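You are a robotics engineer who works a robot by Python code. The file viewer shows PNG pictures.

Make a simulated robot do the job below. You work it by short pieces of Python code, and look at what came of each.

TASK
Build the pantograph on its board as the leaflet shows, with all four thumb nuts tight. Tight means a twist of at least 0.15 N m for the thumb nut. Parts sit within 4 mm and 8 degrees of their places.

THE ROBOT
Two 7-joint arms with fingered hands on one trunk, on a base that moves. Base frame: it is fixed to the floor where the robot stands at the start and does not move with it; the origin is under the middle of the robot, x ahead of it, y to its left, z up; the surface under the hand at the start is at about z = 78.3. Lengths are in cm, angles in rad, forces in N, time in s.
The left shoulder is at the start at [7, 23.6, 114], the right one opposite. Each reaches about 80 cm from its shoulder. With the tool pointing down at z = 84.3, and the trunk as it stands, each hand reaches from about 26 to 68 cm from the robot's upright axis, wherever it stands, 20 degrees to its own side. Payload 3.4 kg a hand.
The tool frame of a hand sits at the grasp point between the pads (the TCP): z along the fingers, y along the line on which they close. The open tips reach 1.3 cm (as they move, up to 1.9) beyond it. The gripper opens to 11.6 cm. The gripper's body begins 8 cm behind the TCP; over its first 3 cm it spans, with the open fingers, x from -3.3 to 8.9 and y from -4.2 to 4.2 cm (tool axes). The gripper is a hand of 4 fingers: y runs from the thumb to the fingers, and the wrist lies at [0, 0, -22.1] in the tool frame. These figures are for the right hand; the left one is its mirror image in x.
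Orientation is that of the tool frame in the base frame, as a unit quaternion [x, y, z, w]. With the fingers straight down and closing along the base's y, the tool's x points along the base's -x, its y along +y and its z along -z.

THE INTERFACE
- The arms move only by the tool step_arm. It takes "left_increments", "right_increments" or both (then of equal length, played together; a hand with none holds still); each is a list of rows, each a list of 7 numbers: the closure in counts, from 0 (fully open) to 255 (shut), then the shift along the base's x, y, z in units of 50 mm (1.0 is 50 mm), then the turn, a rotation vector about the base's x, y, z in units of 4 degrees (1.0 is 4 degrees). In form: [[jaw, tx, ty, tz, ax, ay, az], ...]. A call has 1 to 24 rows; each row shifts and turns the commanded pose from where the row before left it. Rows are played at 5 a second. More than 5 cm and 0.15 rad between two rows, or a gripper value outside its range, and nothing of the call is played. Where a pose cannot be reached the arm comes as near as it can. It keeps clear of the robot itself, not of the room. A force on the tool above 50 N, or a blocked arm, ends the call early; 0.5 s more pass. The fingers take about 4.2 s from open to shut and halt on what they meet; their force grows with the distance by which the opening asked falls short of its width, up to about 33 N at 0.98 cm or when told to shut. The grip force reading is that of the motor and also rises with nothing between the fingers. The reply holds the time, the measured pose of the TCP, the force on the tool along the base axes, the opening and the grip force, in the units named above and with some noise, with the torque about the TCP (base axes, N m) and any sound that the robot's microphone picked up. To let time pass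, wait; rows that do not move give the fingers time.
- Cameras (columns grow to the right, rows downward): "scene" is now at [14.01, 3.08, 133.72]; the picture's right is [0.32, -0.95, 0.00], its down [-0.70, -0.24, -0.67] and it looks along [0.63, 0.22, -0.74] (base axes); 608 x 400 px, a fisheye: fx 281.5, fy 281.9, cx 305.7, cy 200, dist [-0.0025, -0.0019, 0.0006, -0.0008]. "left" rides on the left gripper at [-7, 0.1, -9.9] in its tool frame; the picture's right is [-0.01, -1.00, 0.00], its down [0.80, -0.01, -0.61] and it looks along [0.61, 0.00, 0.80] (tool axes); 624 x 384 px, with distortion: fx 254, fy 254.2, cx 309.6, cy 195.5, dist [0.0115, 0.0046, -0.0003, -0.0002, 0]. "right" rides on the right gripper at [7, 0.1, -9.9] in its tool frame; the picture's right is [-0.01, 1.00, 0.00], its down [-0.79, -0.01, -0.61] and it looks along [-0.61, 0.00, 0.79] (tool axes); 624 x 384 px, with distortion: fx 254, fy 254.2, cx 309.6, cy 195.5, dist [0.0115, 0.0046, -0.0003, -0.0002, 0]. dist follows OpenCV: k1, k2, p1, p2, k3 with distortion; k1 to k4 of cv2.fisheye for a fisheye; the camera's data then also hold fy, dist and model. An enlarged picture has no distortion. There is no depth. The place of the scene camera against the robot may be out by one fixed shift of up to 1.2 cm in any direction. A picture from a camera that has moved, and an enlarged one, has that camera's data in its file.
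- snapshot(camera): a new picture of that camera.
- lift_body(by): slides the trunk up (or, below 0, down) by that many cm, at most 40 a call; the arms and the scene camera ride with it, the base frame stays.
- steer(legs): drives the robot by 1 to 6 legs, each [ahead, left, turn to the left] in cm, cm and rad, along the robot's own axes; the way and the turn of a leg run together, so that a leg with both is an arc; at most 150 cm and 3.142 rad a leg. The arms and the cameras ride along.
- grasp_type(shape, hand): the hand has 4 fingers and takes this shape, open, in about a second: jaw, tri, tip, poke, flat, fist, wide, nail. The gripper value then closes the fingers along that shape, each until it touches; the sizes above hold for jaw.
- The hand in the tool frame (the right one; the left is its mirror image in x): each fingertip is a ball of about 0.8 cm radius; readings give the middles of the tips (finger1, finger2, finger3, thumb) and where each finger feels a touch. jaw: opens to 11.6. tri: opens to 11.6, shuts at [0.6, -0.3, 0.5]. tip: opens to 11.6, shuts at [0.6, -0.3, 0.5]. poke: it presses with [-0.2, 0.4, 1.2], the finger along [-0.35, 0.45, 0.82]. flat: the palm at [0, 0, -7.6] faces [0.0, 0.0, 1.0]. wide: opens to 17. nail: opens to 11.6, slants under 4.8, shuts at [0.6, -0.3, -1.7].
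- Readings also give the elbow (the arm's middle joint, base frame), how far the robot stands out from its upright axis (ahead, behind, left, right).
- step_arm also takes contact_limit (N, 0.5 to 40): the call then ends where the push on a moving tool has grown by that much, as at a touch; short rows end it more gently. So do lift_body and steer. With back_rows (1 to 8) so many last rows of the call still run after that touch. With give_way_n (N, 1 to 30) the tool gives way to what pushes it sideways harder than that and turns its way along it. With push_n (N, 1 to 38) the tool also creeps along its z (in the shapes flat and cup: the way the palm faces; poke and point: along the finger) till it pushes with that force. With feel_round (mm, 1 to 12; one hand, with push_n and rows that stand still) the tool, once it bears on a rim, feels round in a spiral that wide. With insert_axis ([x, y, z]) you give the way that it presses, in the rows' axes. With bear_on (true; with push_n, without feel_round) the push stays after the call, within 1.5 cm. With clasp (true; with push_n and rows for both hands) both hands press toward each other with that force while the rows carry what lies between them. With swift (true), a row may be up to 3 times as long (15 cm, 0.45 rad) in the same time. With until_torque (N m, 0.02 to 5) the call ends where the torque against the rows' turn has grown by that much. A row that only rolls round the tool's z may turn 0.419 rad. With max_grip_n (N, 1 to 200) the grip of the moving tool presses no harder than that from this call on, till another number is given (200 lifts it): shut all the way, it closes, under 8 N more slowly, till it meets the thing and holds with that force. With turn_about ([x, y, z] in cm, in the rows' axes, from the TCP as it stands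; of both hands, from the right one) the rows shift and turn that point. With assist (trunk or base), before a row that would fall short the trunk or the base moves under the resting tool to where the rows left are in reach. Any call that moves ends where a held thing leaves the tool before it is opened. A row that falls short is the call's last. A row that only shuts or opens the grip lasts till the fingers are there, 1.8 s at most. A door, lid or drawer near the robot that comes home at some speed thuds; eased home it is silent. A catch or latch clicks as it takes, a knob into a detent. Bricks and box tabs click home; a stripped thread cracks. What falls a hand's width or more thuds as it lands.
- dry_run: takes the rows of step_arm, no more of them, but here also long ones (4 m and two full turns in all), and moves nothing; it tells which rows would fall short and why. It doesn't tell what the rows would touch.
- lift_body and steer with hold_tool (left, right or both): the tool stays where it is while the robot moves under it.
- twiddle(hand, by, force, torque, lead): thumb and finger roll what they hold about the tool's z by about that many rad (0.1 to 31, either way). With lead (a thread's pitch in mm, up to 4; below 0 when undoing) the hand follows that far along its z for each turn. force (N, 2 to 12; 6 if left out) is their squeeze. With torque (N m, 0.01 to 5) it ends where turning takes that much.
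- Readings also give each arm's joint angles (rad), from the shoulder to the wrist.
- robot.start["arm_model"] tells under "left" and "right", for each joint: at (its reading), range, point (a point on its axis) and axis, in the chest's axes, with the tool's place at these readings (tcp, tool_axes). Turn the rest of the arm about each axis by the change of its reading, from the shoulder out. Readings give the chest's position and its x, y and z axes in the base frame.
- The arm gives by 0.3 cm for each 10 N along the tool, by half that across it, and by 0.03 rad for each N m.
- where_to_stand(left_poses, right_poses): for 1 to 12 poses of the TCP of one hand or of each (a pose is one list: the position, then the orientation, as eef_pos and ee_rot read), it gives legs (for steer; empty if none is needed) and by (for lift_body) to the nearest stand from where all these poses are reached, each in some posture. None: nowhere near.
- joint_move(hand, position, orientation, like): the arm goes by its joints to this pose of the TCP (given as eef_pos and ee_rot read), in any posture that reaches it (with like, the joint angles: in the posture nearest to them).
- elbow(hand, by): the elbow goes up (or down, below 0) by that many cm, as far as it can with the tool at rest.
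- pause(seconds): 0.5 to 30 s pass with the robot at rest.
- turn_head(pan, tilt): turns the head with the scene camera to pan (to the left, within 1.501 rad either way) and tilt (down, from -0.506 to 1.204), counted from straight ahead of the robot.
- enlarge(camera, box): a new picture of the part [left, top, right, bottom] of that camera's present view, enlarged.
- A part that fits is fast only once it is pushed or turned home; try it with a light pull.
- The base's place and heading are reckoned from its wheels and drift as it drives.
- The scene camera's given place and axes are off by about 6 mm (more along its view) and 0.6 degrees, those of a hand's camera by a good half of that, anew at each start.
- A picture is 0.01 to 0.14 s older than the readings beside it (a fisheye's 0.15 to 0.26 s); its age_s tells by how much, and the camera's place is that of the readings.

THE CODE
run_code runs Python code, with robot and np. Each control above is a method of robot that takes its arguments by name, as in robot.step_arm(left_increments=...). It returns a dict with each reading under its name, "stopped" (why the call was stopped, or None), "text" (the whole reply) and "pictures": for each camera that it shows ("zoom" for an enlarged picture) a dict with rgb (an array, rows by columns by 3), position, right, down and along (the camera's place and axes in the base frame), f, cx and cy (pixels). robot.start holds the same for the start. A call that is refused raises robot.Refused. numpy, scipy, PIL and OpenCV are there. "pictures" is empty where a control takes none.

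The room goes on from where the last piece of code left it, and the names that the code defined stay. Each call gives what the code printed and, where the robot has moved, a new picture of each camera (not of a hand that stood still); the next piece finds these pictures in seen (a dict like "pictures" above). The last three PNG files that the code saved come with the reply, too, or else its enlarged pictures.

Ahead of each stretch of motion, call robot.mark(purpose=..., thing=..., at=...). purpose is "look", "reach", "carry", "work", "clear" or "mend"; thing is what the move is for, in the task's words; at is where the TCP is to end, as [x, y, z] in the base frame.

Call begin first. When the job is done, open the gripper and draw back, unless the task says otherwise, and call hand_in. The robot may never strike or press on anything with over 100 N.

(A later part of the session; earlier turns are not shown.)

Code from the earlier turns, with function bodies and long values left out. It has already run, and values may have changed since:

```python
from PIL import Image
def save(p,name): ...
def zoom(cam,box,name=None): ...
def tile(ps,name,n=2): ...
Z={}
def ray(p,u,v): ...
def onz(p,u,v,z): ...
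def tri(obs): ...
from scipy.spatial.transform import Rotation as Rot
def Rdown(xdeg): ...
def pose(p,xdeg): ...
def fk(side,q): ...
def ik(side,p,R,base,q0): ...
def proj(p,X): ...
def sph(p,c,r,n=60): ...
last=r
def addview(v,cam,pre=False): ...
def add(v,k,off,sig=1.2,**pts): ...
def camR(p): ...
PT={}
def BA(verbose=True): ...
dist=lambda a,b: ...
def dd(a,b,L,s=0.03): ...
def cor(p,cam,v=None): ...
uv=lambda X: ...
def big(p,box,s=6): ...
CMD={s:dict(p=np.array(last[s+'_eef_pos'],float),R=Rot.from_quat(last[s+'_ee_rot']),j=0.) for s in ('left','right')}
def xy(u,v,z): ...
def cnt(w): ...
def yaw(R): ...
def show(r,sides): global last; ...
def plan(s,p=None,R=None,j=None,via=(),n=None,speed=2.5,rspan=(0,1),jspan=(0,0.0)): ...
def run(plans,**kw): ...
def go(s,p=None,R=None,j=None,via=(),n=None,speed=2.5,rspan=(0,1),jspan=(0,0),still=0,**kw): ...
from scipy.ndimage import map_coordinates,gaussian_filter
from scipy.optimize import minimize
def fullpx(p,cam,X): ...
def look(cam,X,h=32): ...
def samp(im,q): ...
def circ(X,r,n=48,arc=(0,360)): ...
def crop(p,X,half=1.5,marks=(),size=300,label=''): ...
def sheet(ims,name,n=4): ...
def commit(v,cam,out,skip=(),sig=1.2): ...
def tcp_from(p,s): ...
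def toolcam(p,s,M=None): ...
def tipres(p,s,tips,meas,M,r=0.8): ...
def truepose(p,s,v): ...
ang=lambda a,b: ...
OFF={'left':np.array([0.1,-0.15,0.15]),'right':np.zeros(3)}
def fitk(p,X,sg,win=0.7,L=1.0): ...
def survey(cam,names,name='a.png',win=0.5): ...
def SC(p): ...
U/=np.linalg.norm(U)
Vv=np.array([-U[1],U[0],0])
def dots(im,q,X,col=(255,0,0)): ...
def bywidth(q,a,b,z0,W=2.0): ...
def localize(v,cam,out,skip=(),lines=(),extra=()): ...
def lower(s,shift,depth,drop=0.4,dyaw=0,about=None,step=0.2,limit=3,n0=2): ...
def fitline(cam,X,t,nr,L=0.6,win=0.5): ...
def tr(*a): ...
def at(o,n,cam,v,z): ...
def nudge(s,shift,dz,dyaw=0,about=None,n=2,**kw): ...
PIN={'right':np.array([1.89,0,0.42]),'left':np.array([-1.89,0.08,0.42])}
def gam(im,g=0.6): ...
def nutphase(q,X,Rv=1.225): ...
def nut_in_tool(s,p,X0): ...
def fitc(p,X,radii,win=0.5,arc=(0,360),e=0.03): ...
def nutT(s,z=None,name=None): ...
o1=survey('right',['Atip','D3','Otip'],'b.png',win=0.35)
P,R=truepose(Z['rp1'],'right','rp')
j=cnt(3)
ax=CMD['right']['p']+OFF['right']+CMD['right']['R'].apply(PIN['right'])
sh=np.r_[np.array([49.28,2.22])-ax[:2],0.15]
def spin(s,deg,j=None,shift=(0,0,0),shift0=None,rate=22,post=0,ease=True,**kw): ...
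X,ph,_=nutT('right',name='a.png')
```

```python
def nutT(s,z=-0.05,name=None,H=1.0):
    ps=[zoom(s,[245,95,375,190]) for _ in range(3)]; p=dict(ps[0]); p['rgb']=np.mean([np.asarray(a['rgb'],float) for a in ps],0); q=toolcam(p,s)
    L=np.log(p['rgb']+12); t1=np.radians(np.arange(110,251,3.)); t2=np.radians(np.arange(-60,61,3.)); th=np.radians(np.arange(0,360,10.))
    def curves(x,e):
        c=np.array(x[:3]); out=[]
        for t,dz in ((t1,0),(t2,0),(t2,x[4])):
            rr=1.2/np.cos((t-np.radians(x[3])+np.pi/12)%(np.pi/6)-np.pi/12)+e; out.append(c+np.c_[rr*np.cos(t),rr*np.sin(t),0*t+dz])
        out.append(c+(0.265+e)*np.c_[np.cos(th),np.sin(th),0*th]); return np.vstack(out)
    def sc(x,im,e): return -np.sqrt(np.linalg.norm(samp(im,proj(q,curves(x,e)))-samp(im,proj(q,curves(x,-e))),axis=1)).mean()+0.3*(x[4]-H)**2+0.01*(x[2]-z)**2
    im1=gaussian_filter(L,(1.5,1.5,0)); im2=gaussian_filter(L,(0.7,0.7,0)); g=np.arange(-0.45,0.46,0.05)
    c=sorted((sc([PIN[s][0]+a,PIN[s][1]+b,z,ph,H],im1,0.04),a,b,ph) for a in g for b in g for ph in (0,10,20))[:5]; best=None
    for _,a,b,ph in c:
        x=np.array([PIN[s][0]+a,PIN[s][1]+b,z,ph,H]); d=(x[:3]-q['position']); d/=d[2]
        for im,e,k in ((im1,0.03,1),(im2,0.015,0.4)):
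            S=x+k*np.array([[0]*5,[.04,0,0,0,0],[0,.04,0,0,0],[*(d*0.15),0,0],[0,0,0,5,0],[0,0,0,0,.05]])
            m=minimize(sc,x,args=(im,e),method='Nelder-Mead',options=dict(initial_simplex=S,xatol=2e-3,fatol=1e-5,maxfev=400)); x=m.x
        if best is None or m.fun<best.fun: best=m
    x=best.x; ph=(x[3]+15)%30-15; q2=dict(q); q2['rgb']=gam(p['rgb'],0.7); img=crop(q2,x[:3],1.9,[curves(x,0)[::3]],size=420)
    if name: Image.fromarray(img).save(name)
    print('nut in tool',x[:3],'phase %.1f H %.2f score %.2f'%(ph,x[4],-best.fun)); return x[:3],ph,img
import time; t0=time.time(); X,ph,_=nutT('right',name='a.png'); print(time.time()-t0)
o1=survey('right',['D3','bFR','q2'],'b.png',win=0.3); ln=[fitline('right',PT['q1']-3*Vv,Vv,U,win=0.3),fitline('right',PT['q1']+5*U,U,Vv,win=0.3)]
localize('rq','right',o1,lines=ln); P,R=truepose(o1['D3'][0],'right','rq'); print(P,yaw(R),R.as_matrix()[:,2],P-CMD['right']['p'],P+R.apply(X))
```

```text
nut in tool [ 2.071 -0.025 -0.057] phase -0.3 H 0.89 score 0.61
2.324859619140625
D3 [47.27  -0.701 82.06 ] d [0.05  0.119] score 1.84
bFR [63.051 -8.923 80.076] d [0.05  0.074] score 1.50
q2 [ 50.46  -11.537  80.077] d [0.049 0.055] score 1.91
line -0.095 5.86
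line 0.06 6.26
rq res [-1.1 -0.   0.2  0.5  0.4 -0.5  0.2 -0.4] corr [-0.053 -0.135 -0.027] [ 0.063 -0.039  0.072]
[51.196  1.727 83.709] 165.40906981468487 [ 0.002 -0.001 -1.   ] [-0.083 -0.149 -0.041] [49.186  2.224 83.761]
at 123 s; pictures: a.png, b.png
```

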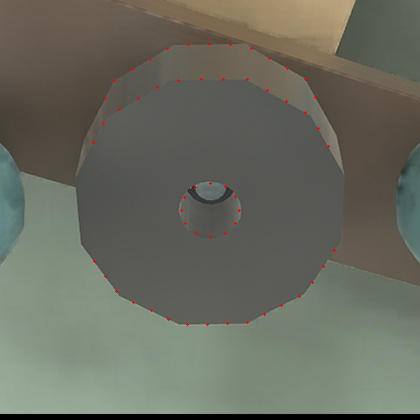

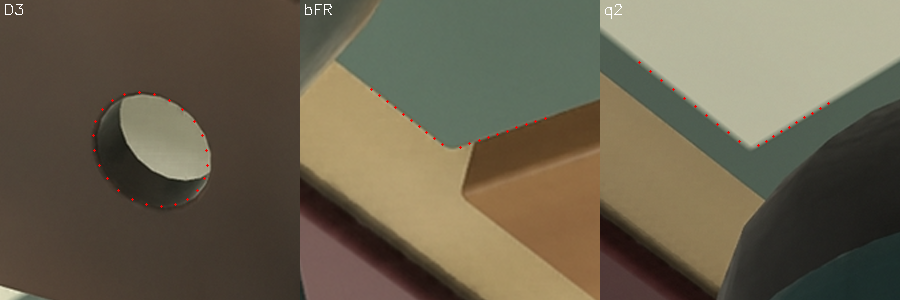

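```python
def grip(s,X,dz=0,k=0.9,force=8):
    d=CMD[s]['R'].apply(np.r_[(X-PIN[s])[:2]*k,0])+[0,0,dz]
    return go(s,CMD[s]['p']+d,j=cnt(1.0),n=1,still=3,max_grip_n=force)
r=grip('right',X)
r=spin('right',-150,rate=8.4,ease=False,push_n=2,until_torque=0.15)
X,ph,i1=nutT('right',H=0.9)
if not r['stopped']:
    r=spin('right',-150,rate=8.4,ease=False,push_n=2,until_torque=0.15)
X,ph,i2=nutT('right',H=0.9); sheet([i1,i2],'a.png')
```

```text
>> left_mean force: [0.13, -0.37, -0.2]
  >> right_mean force: [0.19, 0.03, -0.05]
  >> right_touch: [[1.77, 1.22, 0.4], -, -, [1.89, -1.1, 0.47]]
  >> right joints allow a turn about the tool's z of: [6.283, -0.349]
right t 123.6 pos [50.96, 1.7, 83.84] cmd [51.12  1.87 83.75] yaw 165.30/165.20 zax [-0.    -0.002] F [0.3, 0.7, -0.6] T [-0.01, 0.01, 0.02] w 1.83 g 7.8
   q [1.541, 0.415, -1.984, 1.939, -1.765, 1.187, -2.642] tips [[1.95, 1.88, 0.37], [-1.93, 0.7, 0.13], [-1.97, -0.64, 0.12], [1.76, -1.69, 0.37]] chest [14.98, -2.69, 119.85]
  >> right_touch: [[1.84, 1.24, 0.4], -, -, [1.88, -1.06, 0.46]]
  >> right joints allow a turn about the tool's z of: [3.491, -3.142]
right t 127.8 pos [47.28, 1.74, 83.71] cmd [47.45  1.91 83.75] yaw 15.40/15.20 zax [-0.001 -0.004] F [1.9, 0.7, 1.6] T [0.01, -0.03, 0.02] w 1.77 g 7.6
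   q [1.29, 0.459, -1.775, 2.028, -1.95, 1.401, 0.037] tips [[1.95, 1.88, 0.37], [-1.93, 0.7, 0.13], [-1.97, -0.64, 0.12], [1.76, -1.69, 0.37]] chest [14.98, -2.71, 119.85]
nut in tool [ 1.985  0.028 -0.108] phase -0.5 H 0.92 score 0.51
  >> right_touch: [[1.76, 1.2, 0.35], -, -, [1.87, -1.23, 0.38]]
  >> right joints allow a turn about the tool's z of: [1.047, -5.585]
right t 132.0 pos [50.46, 3.6, 83.65] cmd [50.65  3.71 83.75] yaw -134.72/-134.80 zax [-0.003  0.001] F [0.6, -0.1, 2.4] T [-0.01, 0.03, 0.05] w 1.8 g 8.3
   q [0.97, 0.417, -1.422, 1.887, -2.126, 1.628, 2.438] tips [[1.87, 1.73, 0.39], [-1.93, 0.7, 0.13], [-1.97, -0.64, 0.12], [1.76, -1.69, 0.37]] chest [14.93, -2.71, 119.86]
nut in tool [ 1.98  -0.028 -0.181] phase -0.5 H 0.89 score 0.52
at 132 s; pictures: scene, right, a.png
```

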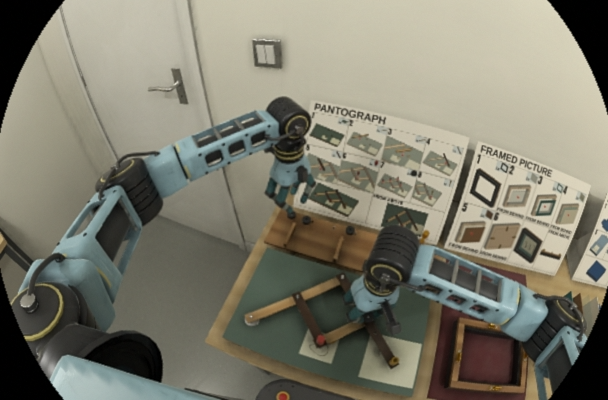

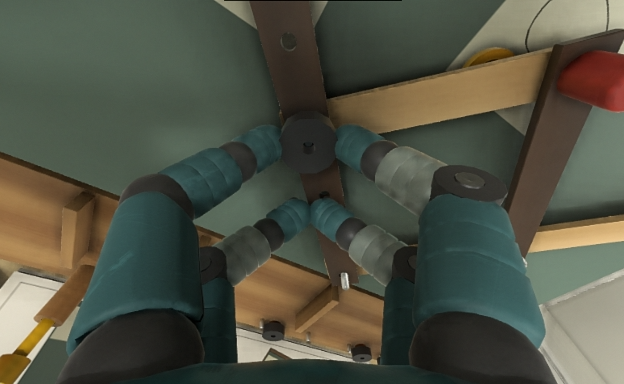

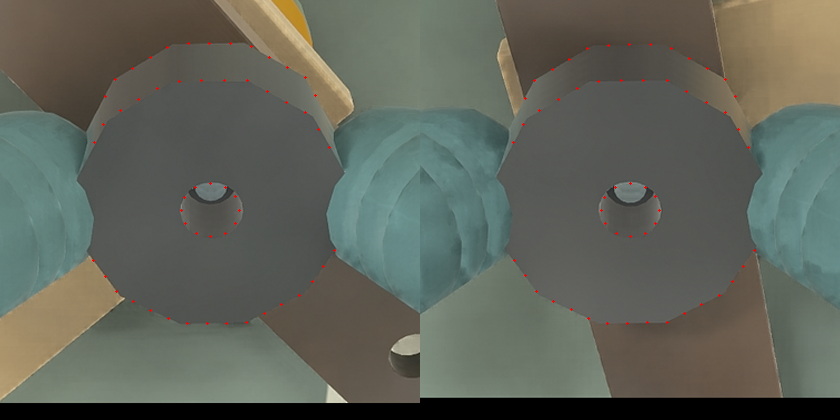

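```python
def studdepth(s,X):
    c=proj(toolcam(dict(f=254.1,cx=309.6,cy=195.5),s),X)[0]
    ps=[zoom(s,[c[0]-52,c[1]-32,c[0]+52,c[1]+32]) for _ in range(3)]; p=dict(ps[0]); p['rgb']=np.mean([np.asarray(a['rgb'],float) for a in ps],0); q=toolcam(p,s)
    im=gaussian_filter(np.log(p['rgb']+12),(0.8,0.8,0))
    def ed(c,r,arc,e=0.012): return samp(im,proj(q,circ(c,r-e,30,arc)))-samp(im,proj(q,circ(c,r+e,30,arc)))
    g=np.arange(-0.04,0.041,0.005); _,a,b=max((np.sqrt(np.linalg.norm(ed(X+[a,b,0],0.265,(0,360)),axis=1)).mean(),a,b) for a in g for b in g); X=X+[a,b,0]
    ds=np.arange(-0.3,0.8,0.005); sc=[np.sqrt(np.linalg.norm(ed(X+[0,0,d],0.15,(100,260)),axis=1)).mean()*(1 if ed(X+[0,0,d],0.15,(100,260)).mean()>0 else 0.7) for d in ds]; d=ds[int(np.argmax(sc))]
    q['rgb']=gam(p['rgb'],0.6); print('stud tip below the top by %.3f'%d); return d,crop(q,X,0.5,[circ(X,0.265,20),circ(X+[0,0,d],0.15,16)],size=420)
d,i1=studdepth('right',X)
r=go('right',CMD['right']['p']+[0,0,0.12],j=cnt(3.4),n=1)
r=spin('right',300,rate=20,swift=True,post=1)
X,ph,i2=nutT('right',H=0.9); d,i3=studdepth('right',X); sheet([i1,i2,i3],'a.png')
```

```text
stud tip below the top by 0.425
  >> right joints allow a turn about the tool's z of: [1.047, -5.585]
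right t 132.7 pos [50.49, 3.65, 83.6] cmd [50.65  3.71 83.87] yaw -134.61/-134.80 zax [-0.001  0.002] F [0.1, 0.6, 0.7] T [0.02, -0.03, -0.04] w 2.54 g 0.0
   q [0.972, 0.417, -1.422, 1.888, -2.124, 1.63, 2.438] tips [[1.89, 2.09, 0.38], [-1.87, 1.17, 0.06], [-1.91, -1.04, 0.11], [1.85, -2.21, 0.48]] chest [14.95, -2.7, 119.85]
  >> right joints allow a turn about the tool's z of: [6.283, -0.349]
right t 136.5 pos [50.83, 1.72, 83.54] cmd [51.12  1.87 83.87] yaw 165.52/165.20 zax [0. 0.] F [0.1, -0.4, -0.2] T [-0.01, -0.02, -0.02] w 3.39 g 0.1
   q [1.503, 0.429, -1.953, 1.936, -1.787, 1.211, -2.655] tips [[1.94, 2.54, 0.41], [-1.94, 2.5, 0.51], [-1.86, -2.45, 0.5], [1.78, -2.53, 0.48]] chest [14.96, -2.69, 119.84]
nut in tool [ 1.911  0.075 -0.167] phase 0.2 H 0.88 score 0.62
stud tip below the top by 0.435
at 137 s; pictures: scene, right, a.png
```

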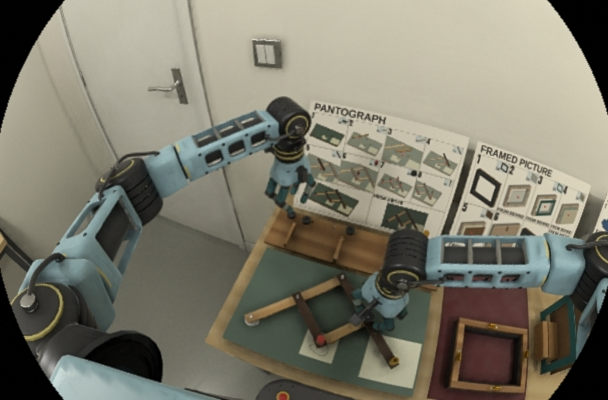

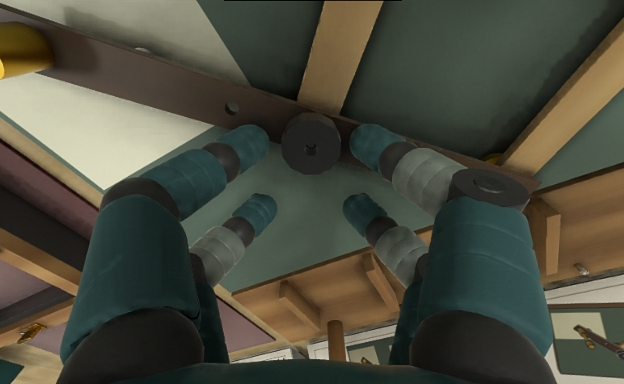

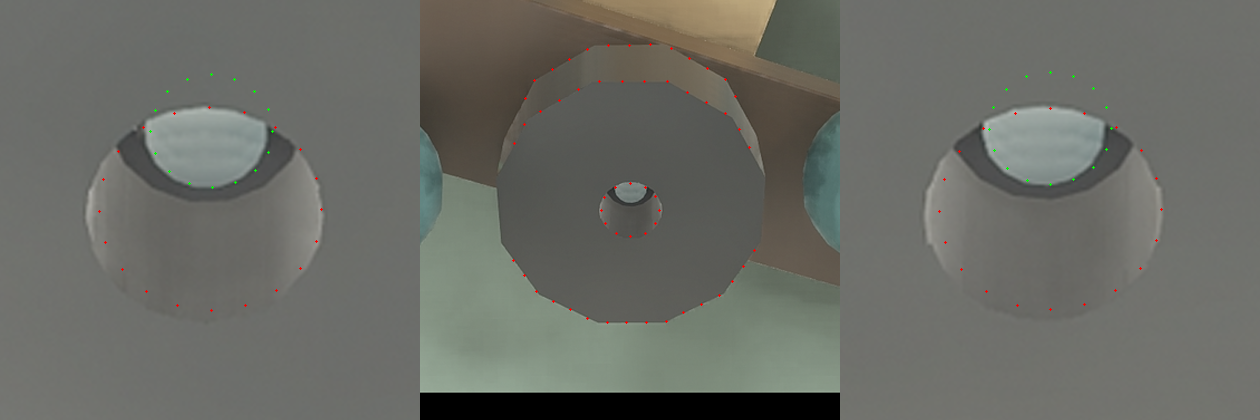

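```python
def studdepth(s,X):
    c=proj(toolcam(dict(f=254.1,cx=309.6,cy=195.5),s),X)[0]
    ps=[zoom(s,[c[0]-52,c[1]-32,c[0]+52,c[1]+32]) for _ in range(3)]; p=dict(ps[0]); p['rgb']=np.mean([np.asarray(a['rgb'],float) for a in ps],0); q=toolcam(p,s)
    im=gaussian_filter(np.log(p['rgb']+12),(0.8,0.8,0))
    def ed(c,r,arc,e=0.012): return samp(im,proj(q,circ(c,r-e,30,arc)))-samp(im,proj(q,circ(c,r+e,30,arc)))
    g=np.arange(-0.04,0.041,0.005); _,a,b=max((np.sqrt(np.linalg.norm(ed(X+[a,b,0],0.281,(0,360)),axis=1)).mean(),a,b) for a in g for b in g); X=X+[a,b,0]
    ds=np.arange(-0.3,0.8,0.005); sc=[np.sqrt(np.linalg.norm(ed(X+[0,0,d],0.152,(100,260)),axis=1)).mean()*(1 if ed(X+[0,0,d],0.152,(100,260)).mean()>0 else 0.7) for d in ds]; d=ds[int(np.argmax(sc))]
    q['rgb']=gam(p['rgb'],0.6); print('stud tip below the top by %.3f'%d); return d,crop(q,X,0.5,[circ(X,0.281,20),circ(X+[0,0,d],0.152,16)],size=420)
d,i0=studdepth('right',X)
r=grip('right',X,dz=0.12)
r=spin('right',-300,rate=15,shift=(0,0,-0.1),swift=True,until_torque=0.14,post=2)
X,ph,i2=nutT('right',H=0.9); d,i3=studdepth('right',X); sheet([i0,i2,i3],'a.png')
```

```text
stud tip below the top by 0.470
  >> left_mean force: [-0.12, -0.34, -0.07]
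  >> right_mean force: [-0.13, -0.27, -0.02]
  >> right_touch: [[1.81, 1.26, 0.39], -, -, [1.85, -1.16, 0.4]]
  >> right joints allow a turn about the tool's z of: [6.283, -0.349]
right t 137.5 pos [50.83, 1.74, 83.58] cmd [51.12  1.91 83.99] yaw 165.30/165.20 zax [-0.002  0.   ] F [-0.5, 0.3, 0.5] T [0.04, 0.01, 0.02] w 2.02 g 7.9
   q [1.503, 0.428, -1.953, 1.936, -1.787, 1.213, -2.649] tips [[1.95, 1.86, 0.39], [-1.77, 0.7, 0.05], [-1.88, -0.67, 0.07], [1.81, -1.69, 0.37]] chest [14.97, -2.69, 119.84]
  >> left_mean force: [-0.36, 0.09, -0.06]
  >> right_mean force: [0.35, -0.66, 0.13]
  >> right_touch: [[2.02, 1.25, 0.39], -, -, [1.78, -1.15, 0.44]]
  >> right joints allow a turn about the tool's z of: [1.047, -5.585]
right t 142.3 pos [50.56, 3.57, 83.58] cmd [50.65  3.75 83.89] yaw -134.46/-134.80 zax [-0.003  0.003] F [1.0, -0.8, 0.3] T [-0.01, -0.04, 0.07] w 1.74 g 7.9
   q [0.967, 0.417, -1.419, 1.885, -2.124, 1.628, 2.429] tips [[1.89, 1.83, 0.39], [-1.77, 0.7, 0.05], [-1.91, -0.57, 0.08], [1.86, -1.69, 0.56]] chest [14.99, -2.87, 120.04]
nut in tool [ 1.946  0.028 -0.154] phase -8.7 H 0.92 score 0.50
stud tip below the top by 0.415
at 142 s; pictures: scene, right, a.png
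```

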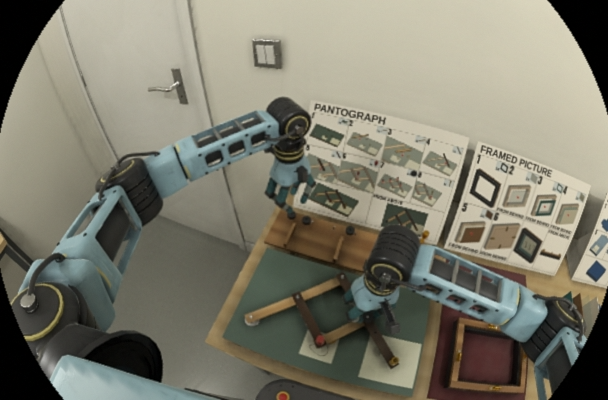

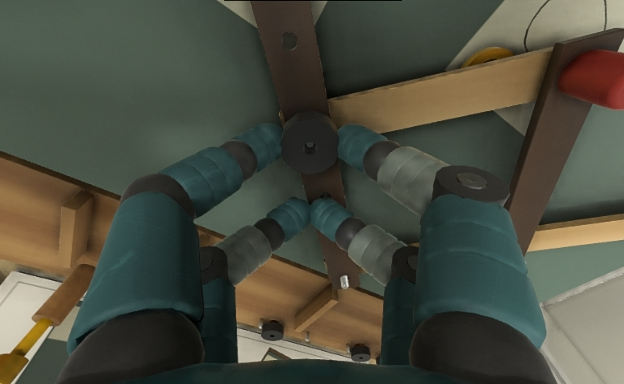

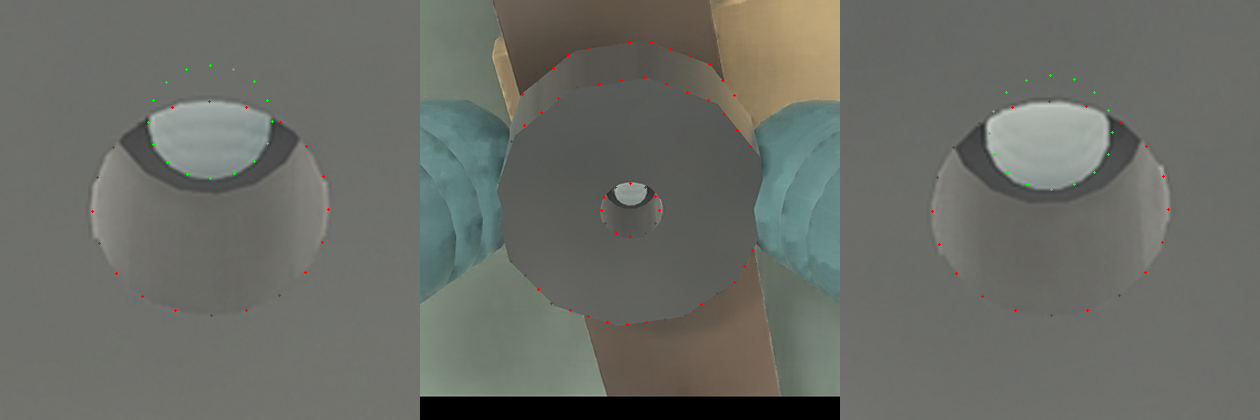

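```python
def tq(s,r):
    off=CMD[s]['R'].apply(PIN[s])/100; F=np.array(r.get(s+'_mean force',r[s+'_wrist_force'])); return r[s+'_torque'][2]-(off[0]*F[1]-off[1]*F[0])
r=spin('right',-14,j=255.,shift0=(0,0,0),rate=3,ease=False,post=2,max_grip_n=16,until_torque=0.2); print('torque about nut',tq('right',r))
X,ph,i2=nutT('right',H=0.9); d,i3=studdepth('right',X); sheet([i2,i3],'a.png')
```

```text
>> left_mean force: [0.02, 0.12, 0.12]
  >> right_mean force: [-0.22, -0.4, -0.33]
  >> right_touch: [[2.0, 1.16, 0.37], -, -, [1.81, -1.19, 0.42]]
  >> right joints allow a turn about the tool's z of: [0.698, -5.76]
right t 144.5 pos [50.75, 3.18, 83.45] cmd [50.93  3.38 83.89] yaw -148.20/-148.80 zax [0.003 0.005] F [0.0, -1.1, 0.3] T [-0.01, 0.0, 0.01] w 1.61 g 15.7
   q [0.932, 0.426, -1.384, 1.892, -2.154, 1.649, 2.648] tips [[1.92, 1.7, 0.38], [-1.91, 0.6, 0.14], [-1.88, -0.51, 0.14], [1.91, -1.7, 0.37]] chest [14.97, -2.86, 120.04]
torque about nut 0.005545967239664462
nut in tool [ 1.954  0.028 -0.185] phase -11.0 H 0.89 score 0.52
stud tip below the top by 0.405
at 145 s; pictures: scene, right, a.png
```

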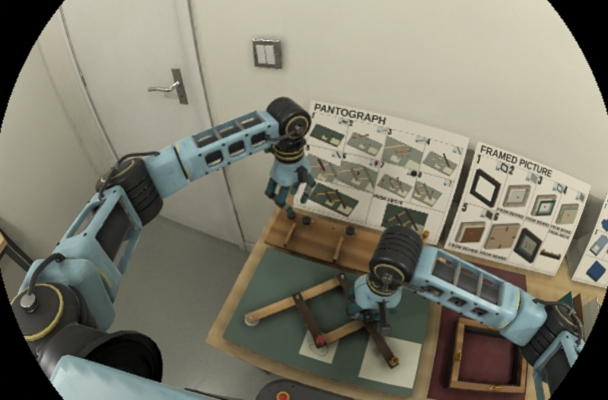

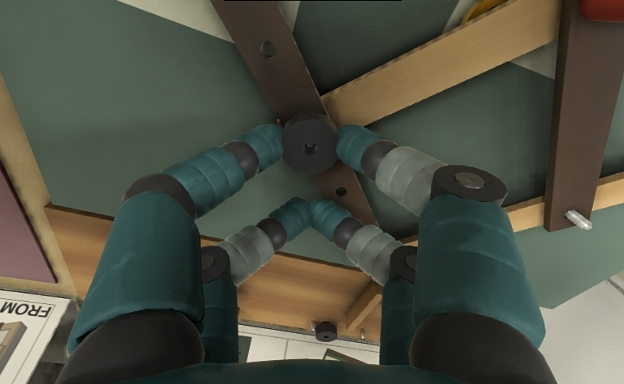

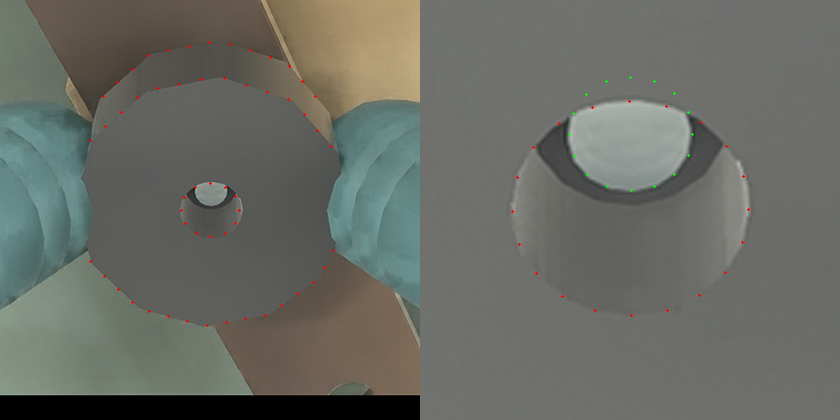

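```python
def back(s,ph,deg0,dz=0.0):
    go(s,j=cnt(3.3),n=1)
    return spin(s,deg0-ph,rate=21,swift=True,post=1,shift=(0,0,dz))
def stroke(s,X,deg=-300,force=10,T=0.16,rate=14):
    grip(s,X,force=force)
    r=spin(s,deg,rate=rate,shift=(0,0,0.08*deg/360),swift=True,until_torque=T,post=1); print('torque about nut %.3f'%tq(s,r)); return r
def meas(s):
    X,ph,a=nutT(s,H=0.9); d,b=studdepth(s,X); IM.extend([a,b]); return X,ph,d
_show=show
def show(r,sides):
    global last; last=r
    if r['stopped']: print('STOPPED',r['stopped'])
    known=('clock','left_','right_','trunk','robot x','stands','chest','head pan','left joints','right joints','stopped')
    for l in r['text'].split('\n'):
        if not l.startswith(known): print('  >>',l)
    for s in sides:
        R=Rot.from_quat(r[s+'_ee_rot'])
        print(s,'t',r['clock'],'pos',r[s+'_eef_pos'],'cmd',CMD[s]['p'].round(2),'yaw %.1f/%.1f'%(yaw(R),yaw(CMD[s]['R'])),'zax',R.as_matrix()[:2,2].round(3),'F',r.get(s+'_mean force',r[s+'_wrist_force']),'T',r[s+'_torque'],'w',r[s+'_grip_width'],'g',r[s+'_grasp_force'],'q',np.round(r[s+'_joint angles'],2).tolist())
IM=[]
r=back('right',ph,300,0.17); X,ph,d=meas('right')
r=stroke('right',X); X,ph,d=meas('right'); sheet(IM,'a.png')
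```

```text
right t 145.7 pos [50.76, 3.19, 83.47] cmd [50.93  3.38 83.89] yaw -148.3/-148.8 zax [0.001 0.002] F [-0.21, -0.29, -0.09] T [0.01, -0.02, 0.02] w 3.3 g 0.1 q [0.93, 0.43, -1.38, 1.89, -2.15, 1.65, 2.65]
right t 149.6 pos [50.93, 1.73, 83.65] cmd [51.09  1.82 84.06] yaw 162.9/162.2 zax [-0.002  0.   ] F [-0.1, -0.7, 0.6] T [0.02, 0.0, -0.02] w 3.33 g 0.1 q [1.51, 0.43, -1.96, 1.94, -1.78, 1.21, -2.61]
nut in tool [2.005 0.061 0.063] phase 0.6 H 0.88 score 0.63
stud tip below the top by 0.400
right t 151.7 pos [50.81, 1.69, 83.74] cmd [51.01  1.87 84.06] yaw 162.5/162.2 zax [-0.002  0.   ] F [0.41, 0.09, 0.06] T [0.02, -0.03, 0.01] w 1.72 g 9.9 q [1.51, 0.43, -1.96, 1.94, -1.78, 1.21, -2.6]
right t 156.8 pos [50.5, 3.71, 83.76] cmd [50.63  3.73 83.99] yaw -137.5/-137.8 zax [-0.001  0.004] F [0.4, -0.6, 0.5] T [0.01, -0.03, 0.04] w 1.72 g 10.1 q [0.98, 0.42, -1.42, 1.89, -2.12, 1.63, 2.49]
torque about nut 0.026
nut in tool [ 1.842 -0.042  0.001] phase -3.5 H 0.91 score 0.49
stud tip below the top by 0.350
at 157 s; pictures: scene, right, a.png
```

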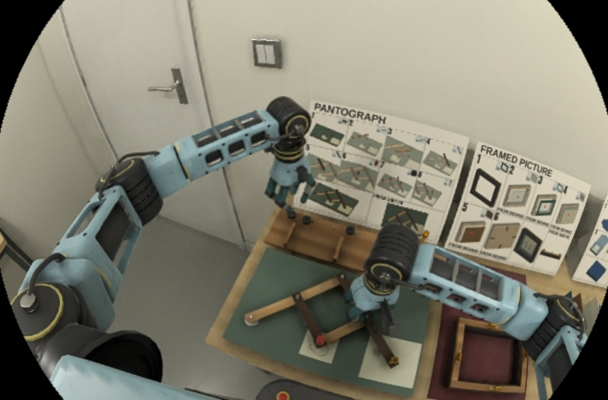

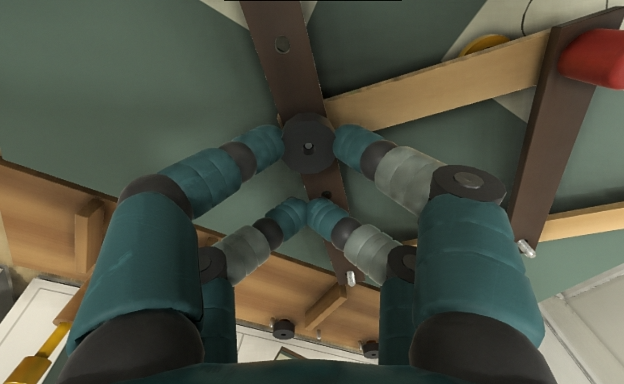

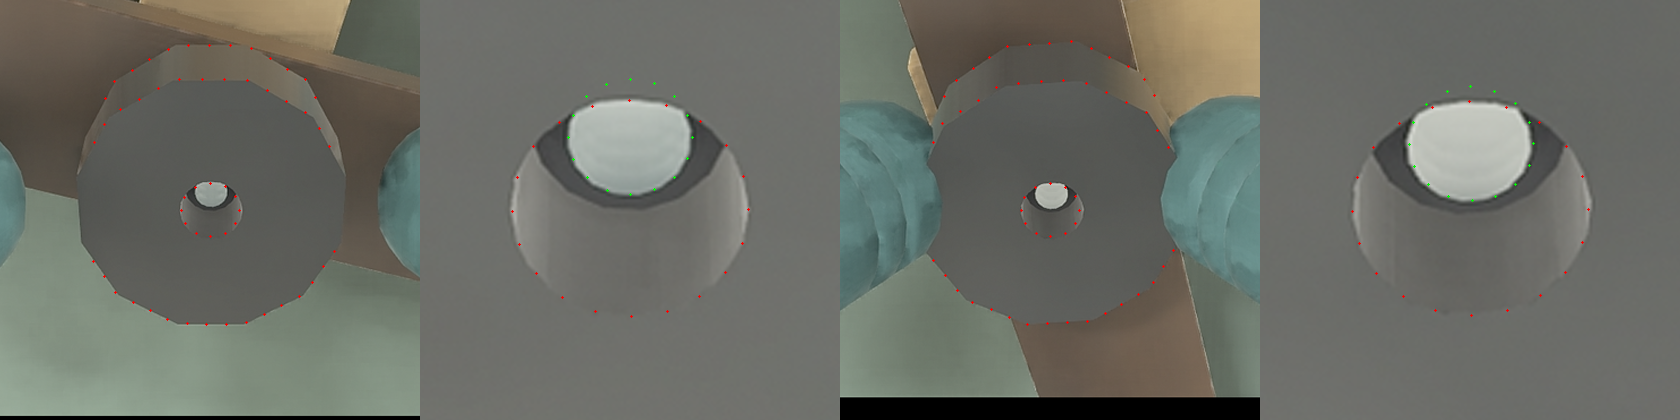

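```python
IM=[]
r=back('right',ph,300,-0.03); X,ph,d=meas('right')
r=stroke('right',X); X,ph,d=meas('right'); sheet(IM,'a.png')
```

```text
right t 158.0 pos [50.49, 3.73, 83.72] cmd [50.63  3.73 83.99] yaw -137.4/-137.8 zax [-0.001  0.004] F [0.25, -0.25, -0.13] T [0.0, 0.01, -0.01] w 3.35 g 0.0 q [0.98, 0.42, -1.42, 1.89, -2.12, 1.63, 2.49]
right t 161.9 pos [50.84, 1.88, 83.69] cmd [51.04  1.98 83.96] yaw 166.2/165.8 zax [0.002 0.004] F [0.2, -0.4, 0.4] T [0.01, 0.02, 0.01] w 3.37 g 0.0 q [1.5, 0.42, -1.95, 1.93, -1.79, 1.21, -2.66]
nut in tool [1.827 0.031 0.087] phase 0.7 H 0.89 score 0.62
stud tip below the top by 0.335
right t 163.3 pos [50.85, 1.86, 83.66] cmd [51.11  1.97 83.96] yaw 166.1/165.8 zax [0.002 0.002] F [0.12, -0.09, -0.11] T [0.02, 0.01, -0.03] w 1.79 g 9.7 q [1.5, 0.42, -1.95, 1.93, -1.79, 1.21, -2.66]
turned -277.13494677650806
STOPPED stopped in row 22 (right hand): the torque grew by the amount asked; the commanded pose is now the measured one
right t 168.3 pos [49.81, 3.89, 83.65] cmd [49.99  4.22 83.9 ] yaw -111.0/-111.3 zax [-0.004 -0.005] F [-1.0, -3.9, -0.4] T [0.01, 0.05, 0.06] w 1.69 g 10.3 q [1.05, 0.41, -1.5, 1.89, -2.07, 1.59, 2.08]
torque about nut 0.050
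nut in tool [ 1.651 -0.023  0.   ] phase -13.2 H 0.89 score 0.55
stud tip below the top by 0.285
at 168 s; pictures: scene, right, a.png
```

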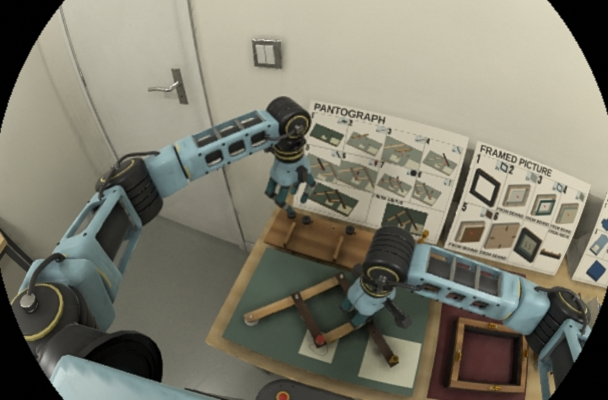

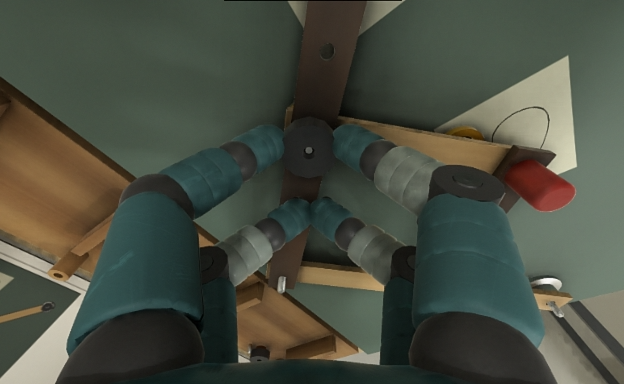

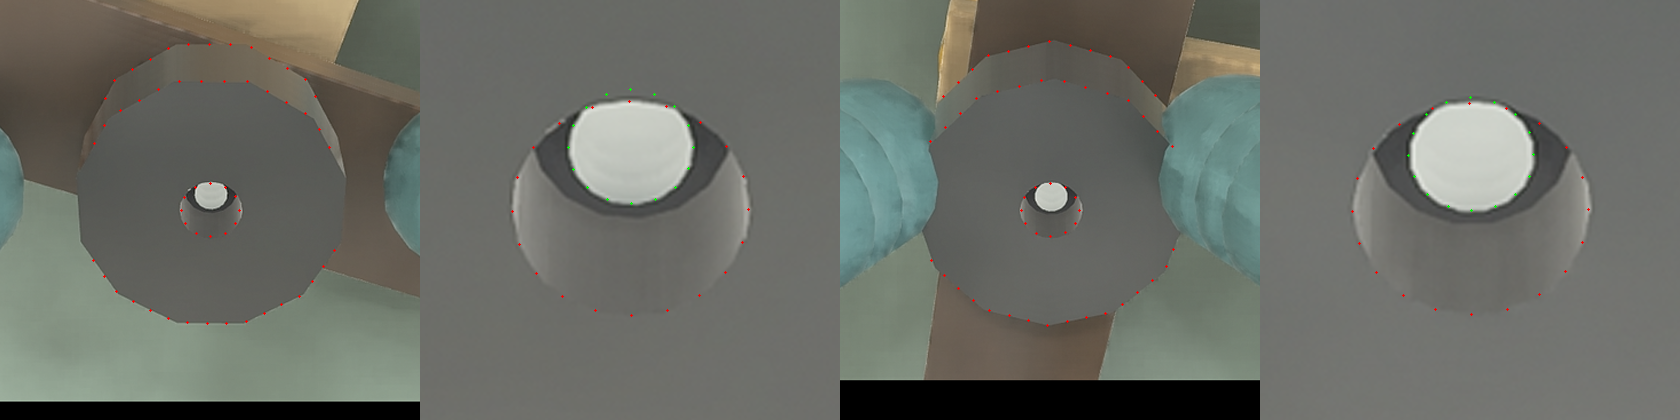

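```python
IM=[]
go('right',j=cnt(3.3),n=1)
sh=CMD['right']['R'].apply(np.r_[(X-PIN['right'])[:2]*0.7,0])
r=spin('right',30-ph,rate=8.4,ease=False,shift=sh+[0,0,-0.08]); X,ph,d=meas('right')
r=grip('right',X,force=20)
r=spin('right',-45,rate=2.5,ease=False,until_torque=0.2,post=2); print('torque about nut %.3f'%tq('right',r))
X,ph,d=meas('right'); sheet(IM,'a.png')
```

```text
right t 169.4 pos [49.81, 3.98, 83.71] cmd [49.99  4.22 83.9 ] yaw -110.8/-111.3 zax [-0.002 -0.004] F [0.03, -1.4, -0.05] T [0.0, -0.01, 0.02] w 3.24 g 0.1 q [1.05, 0.4, -1.5, 1.89, -2.07, 1.58, 2.07]
right t 171.1 pos [48.58, 4.26, 83.65] cmd [48.69  4.39 83.82] yaw -67.6/-68.1 zax [-0.003 -0.008] F [0.1, 0.6, -1.1] T [0.03, 0.0, 0.03] w 3.31 g 0.1 q [1.13, 0.39, -1.6, 1.91, -2.02, 1.53, 1.39]
nut in tool [2.068 0.081 0.021] phase -0.3 H 0.89 score 0.56
stud tip below the top by 0.290
right t 172.4 pos [48.54, 4.11, 83.62] cmd [48.7   4.23 83.82] yaw -67.8/-68.1 zax [-0.003 -0.008] F [0.18, 0.19, 0.28] T [-0.01, 0.02, 0.01] w 1.81 g 17.5 q [1.13, 0.4, -1.6, 1.92, -2.02, 1.53, 1.39]
turned -31.669591832921014
STOPPED stopped in row 14 (right hand): the torque grew by the amount asked; the commanded pose is now the measured one
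right t 177.1 pos [49.49, 4.2, 83.58] cmd [49.74  4.32 83.82] yaw -99.5/-99.8 zax [-0.    -0.003] F [-0.5, 0.1, -0.3] T [0.01, 0.03, 0.2] w 1.59 g 18.7 q [1.06, 0.4, -1.52, 1.89, -2.06, 1.57, 1.89]
torque about nut 0.210
nut in tool [ 1.968  0.008 -0.014] phase 0.7 H 0.88 score 0.57
stud tip below the top by 0.285
at 177 s; pictures: scene, right, a.png
```

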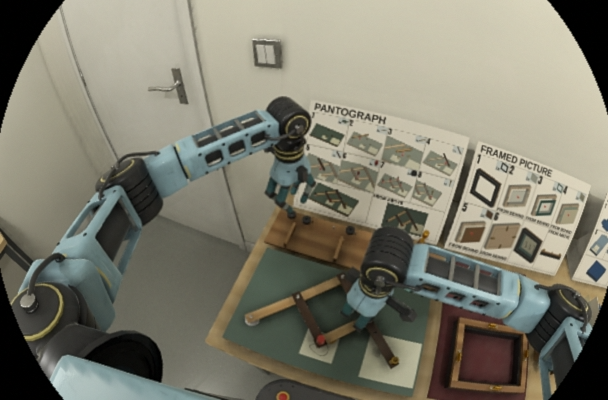

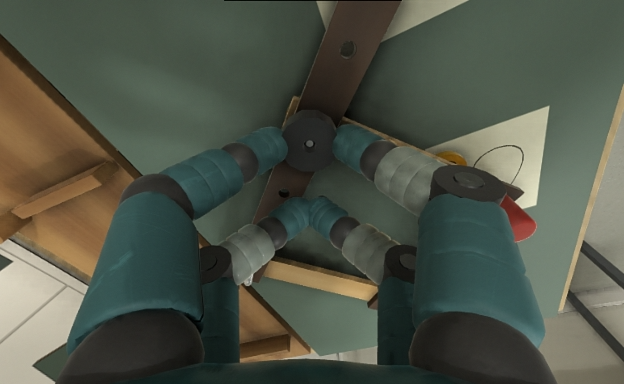

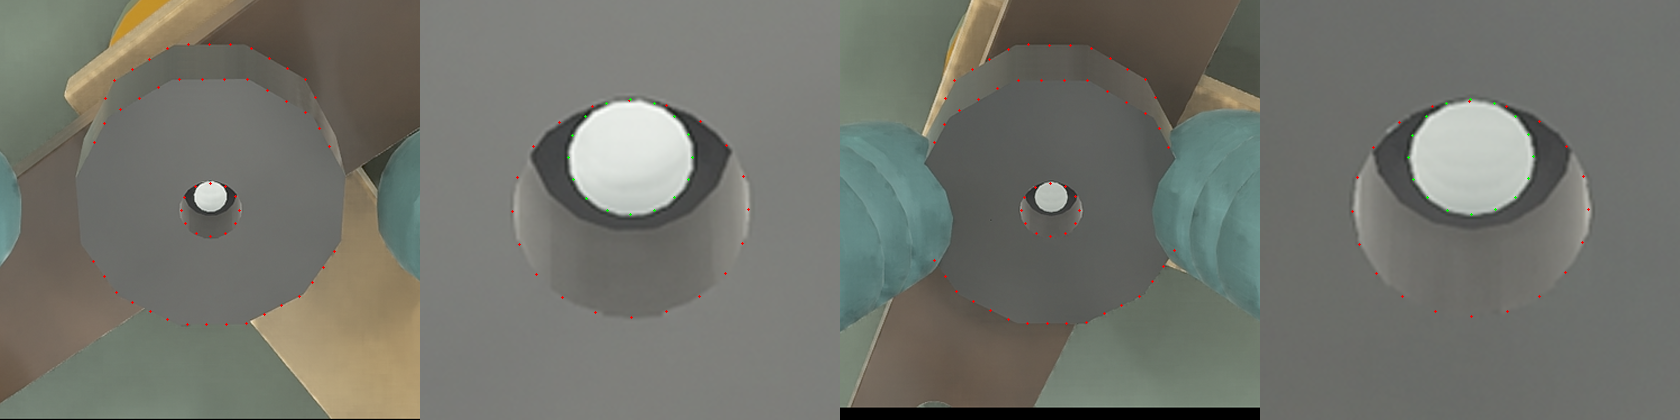

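```python
print([l for l in last['text'].split('\n') if l.startswith(('right_touch','right_fingertips'))])
for i in range(2):
    r=robot.pause(seconds=0.5); show(r,['right']); print(tq('right',r))
print([l for l in last['text'].split('\n') if l.startswith(('right_touch','right_fingertips'))])
```

```text
['right_fingertips: [[1.92, 1.7, 0.38], [-1.9, 0.55, 0.16], [-1.93, -0.64, 0.23], [1.83, -1.61, 0.36]]', 'right_touch: [[1.81, 1.2, 0.47], -, -, [1.82, -1.07, 0.34]]']
right t 177.6 pos [49.48, 4.21, 83.59] cmd [49.74  4.32 83.82] yaw -99.5/-99.8 zax [-0.    -0.003] F [-0.93, -0.62, 0.08] T [-0.03, -0.01, 0.22] w 1.59 g 19.3 q [1.06, 0.4, -1.52, 1.89, -2.06, 1.57, 1.89]
0.2351776498601198
right t 178.1 pos [49.48, 4.21, 83.59] cmd [49.74  4.32 83.82] yaw -99.5/-99.8 zax [-0.    -0.003] F [-1.01, -1.14, -0.18] T [0.01, 0.02, 0.2] w 1.59 g 19.5 q [1.06, 0.4, -1.52, 1.89, -2.06, 1.57, 1.89]
0.21483688876549129
['right_fingertips: [[1.92, 1.7, 0.38], [-1.9, 0.55, 0.16], [-1.93, -0.64, 0.23], [1.83, -1.61, 0.36]]', 'right_touch: [[1.71, 1.14, 0.38], -, -, [1.78, -1.14, 0.41]]']
at 178 s; pictures: scene
```

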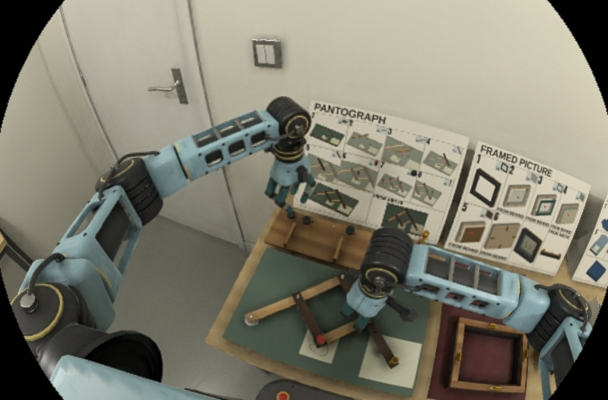

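```python
CMD['right']['p']=np.array([49.68,4.33,83.5]); c=CMD['right']['p'].copy()
gr=np.array([69.5,-6.5,93.])
robot.mark(purpose="clear",thing="thumb nut",at=gr.tolist())
r=go('right',j=cnt(3.3),n=1)
r=go('right',gr,-85,via=[c+[0,0,5]],n=12,rspan=(0.2,1))
o2=survey('left',['n1','n2','n3','Atip','Otip','bFL'],'a.png',win=0.3); localize('lm','left',o2,skip=('n2',))
PH={}
for n in ('n1','n3'):
    q=cor(o2[n][0],'left','lm'); X=onz(q,*o2[n][1],PT[n][2]); PH[n]=nutphase(q,X)[0]; print(n,X-PT[n],PH[n])
o3=survey('scene',['p3','p4','q3','q2','bNL','bFL','n2','n3'],'b.png'); localize('s16','scene',o3)
o3b=survey('scene',['Atip','Mtip','Otip','P'],'b.png',win=0.3)
for n in o3b: X=at(o3b,n,'scene','s16',PT[n][2]); print(n,X,X-PT[n])
for n in ('Atip','Mtip','P'): PT[n]=at(o3b,n,'scene','s16',PT[n][2])
Z['t32']=zoom('scene',[295,260,410,375],'c.png')
q=cor(Z['ld'],'left','lm'); print('leaflet foot',[uv(onz(q,211,69,z)) for z in (78.3,78.7)],uv(onz(q,305,380,78.5)))
q=cor(Z['t15'],'scene','s7'); print('peg',onz(q,948-608,107,79.75),onz(q,767-608,57,79.75))
```

```text
right t 179.0 pos [49.51, 4.24, 83.59] cmd [49.68  4.33 83.5 ] yaw -100.0/-99.8 zax [-0.002 -0.004] F [-0.37, -0.62, -0.09] T [-0.02, -0.02, 0.01] w 3.28 g 0.1 q [1.06, 0.4, -1.52, 1.89, -2.06, 1.57, 1.9]
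right t 182.3 pos [69.38, -6.82, 92.99] cmd [69.5 -6.5 93. ] yaw -84.9/-85.0 zax [-0.004 -0.002] F [0.2, -0.2, 0.5] T [0.01, 0.03, 0.0] w 3.27 g 0.0 q [1.29, 0.65, -1.32, 1.54, -1.8, 1.64, 1.01]
n1 [65.334 32.702 80.209] d [-0.138  0.033] score 2.71
n2 [65.993 28.321 80.197] d [-0.155  0.05 ] score 2.79
n3 [69.236 16.869 80.212] d [-0.176  0.153] score 4.19
Atip [55.114 11.839 83.195] d [0.002 0.239] score 1.66
Otip [36.406 23.291 82.695] d [0.038 0.137] score 0.77
bFL [53.262 31.883 80.067] d [-0.029  0.079] score 1.35
lm res [ 0.6 -0.8  0.  -0.3 -2.   0.5  0.6 -0.1 -0.3  1.1] corr [ 0.092 -0.005  0.14 ] [-0.022 -0.063  0.07 ]
n1 [-0.013 -0.01   0.   ] 28.0
n3 [-0.001 -0.009  0.   ] 5.0
p3 [37.293  3.79  80.081] d [-0.095 -0.009] score 1.67
p4 [35.665 10.624 80.08 ] d [-0.095  0.003] score 1.72
q3 [ 40.382 -13.978  80.077] d [-0.098 -0.021] score 1.72
q2 [ 50.332 -11.606  80.077] d [-0.079 -0.014] score 1.69
bNL [28.92  25.99  80.074] d [-0.115  0.025] score 1.09
bFL [53.242 31.81  80.067] d [-0.048  0.007] score 0.98
n2 [66.083 28.256 80.197] d [-0.064 -0.015] score 2.81
n3 [69.365 16.712 80.212] d [-0.047 -0.004] score 2.90
s16 res [-0.  -0.1  0.1 -0.1  0.1 -0.1  0.2  0.4  0.5 -0.4 -0.5  0.3 -0.4 -0.2 -0.2  0.3] corr [ 0.075  0.013 -0.06 ] [-0.008 -0.026  0.013]
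Atip [55.102 11.6   83.195] d [-0.011  0.001] score 0.92
Mtip [45.739 17.388 83.195] d [-0.022 -0.014] score 0.94
Otip [36.283 23.144 82.695] d [-0.085 -0.01 ] score 1.02
P [43.242 -6.924 84.1  ] d [-0.018  0.076] score 4.27
Atip [55.176 11.604 83.195] [0.063 0.005 0.   ]
Mtip [45.819 17.383 83.195] [ 0.057 -0.018  0.   ]
Otip [36.37  23.13  82.695] [ 0.001 -0.024  0.   ]
P [43.33  -6.906 84.1  ] [0.07  0.094 0.   ]
leaflet foot [array([-17.71 ,  75.444,  78.3  ]), array([-17.772,  75.375,  78.7  ])] [-8.859 75.382 78.5  ]
peg [69.645 15.128 79.75 ] [68.231 20.953 79.75 ]
at 182 s; pictures: scene, right, a.png, b.png, c.png
```

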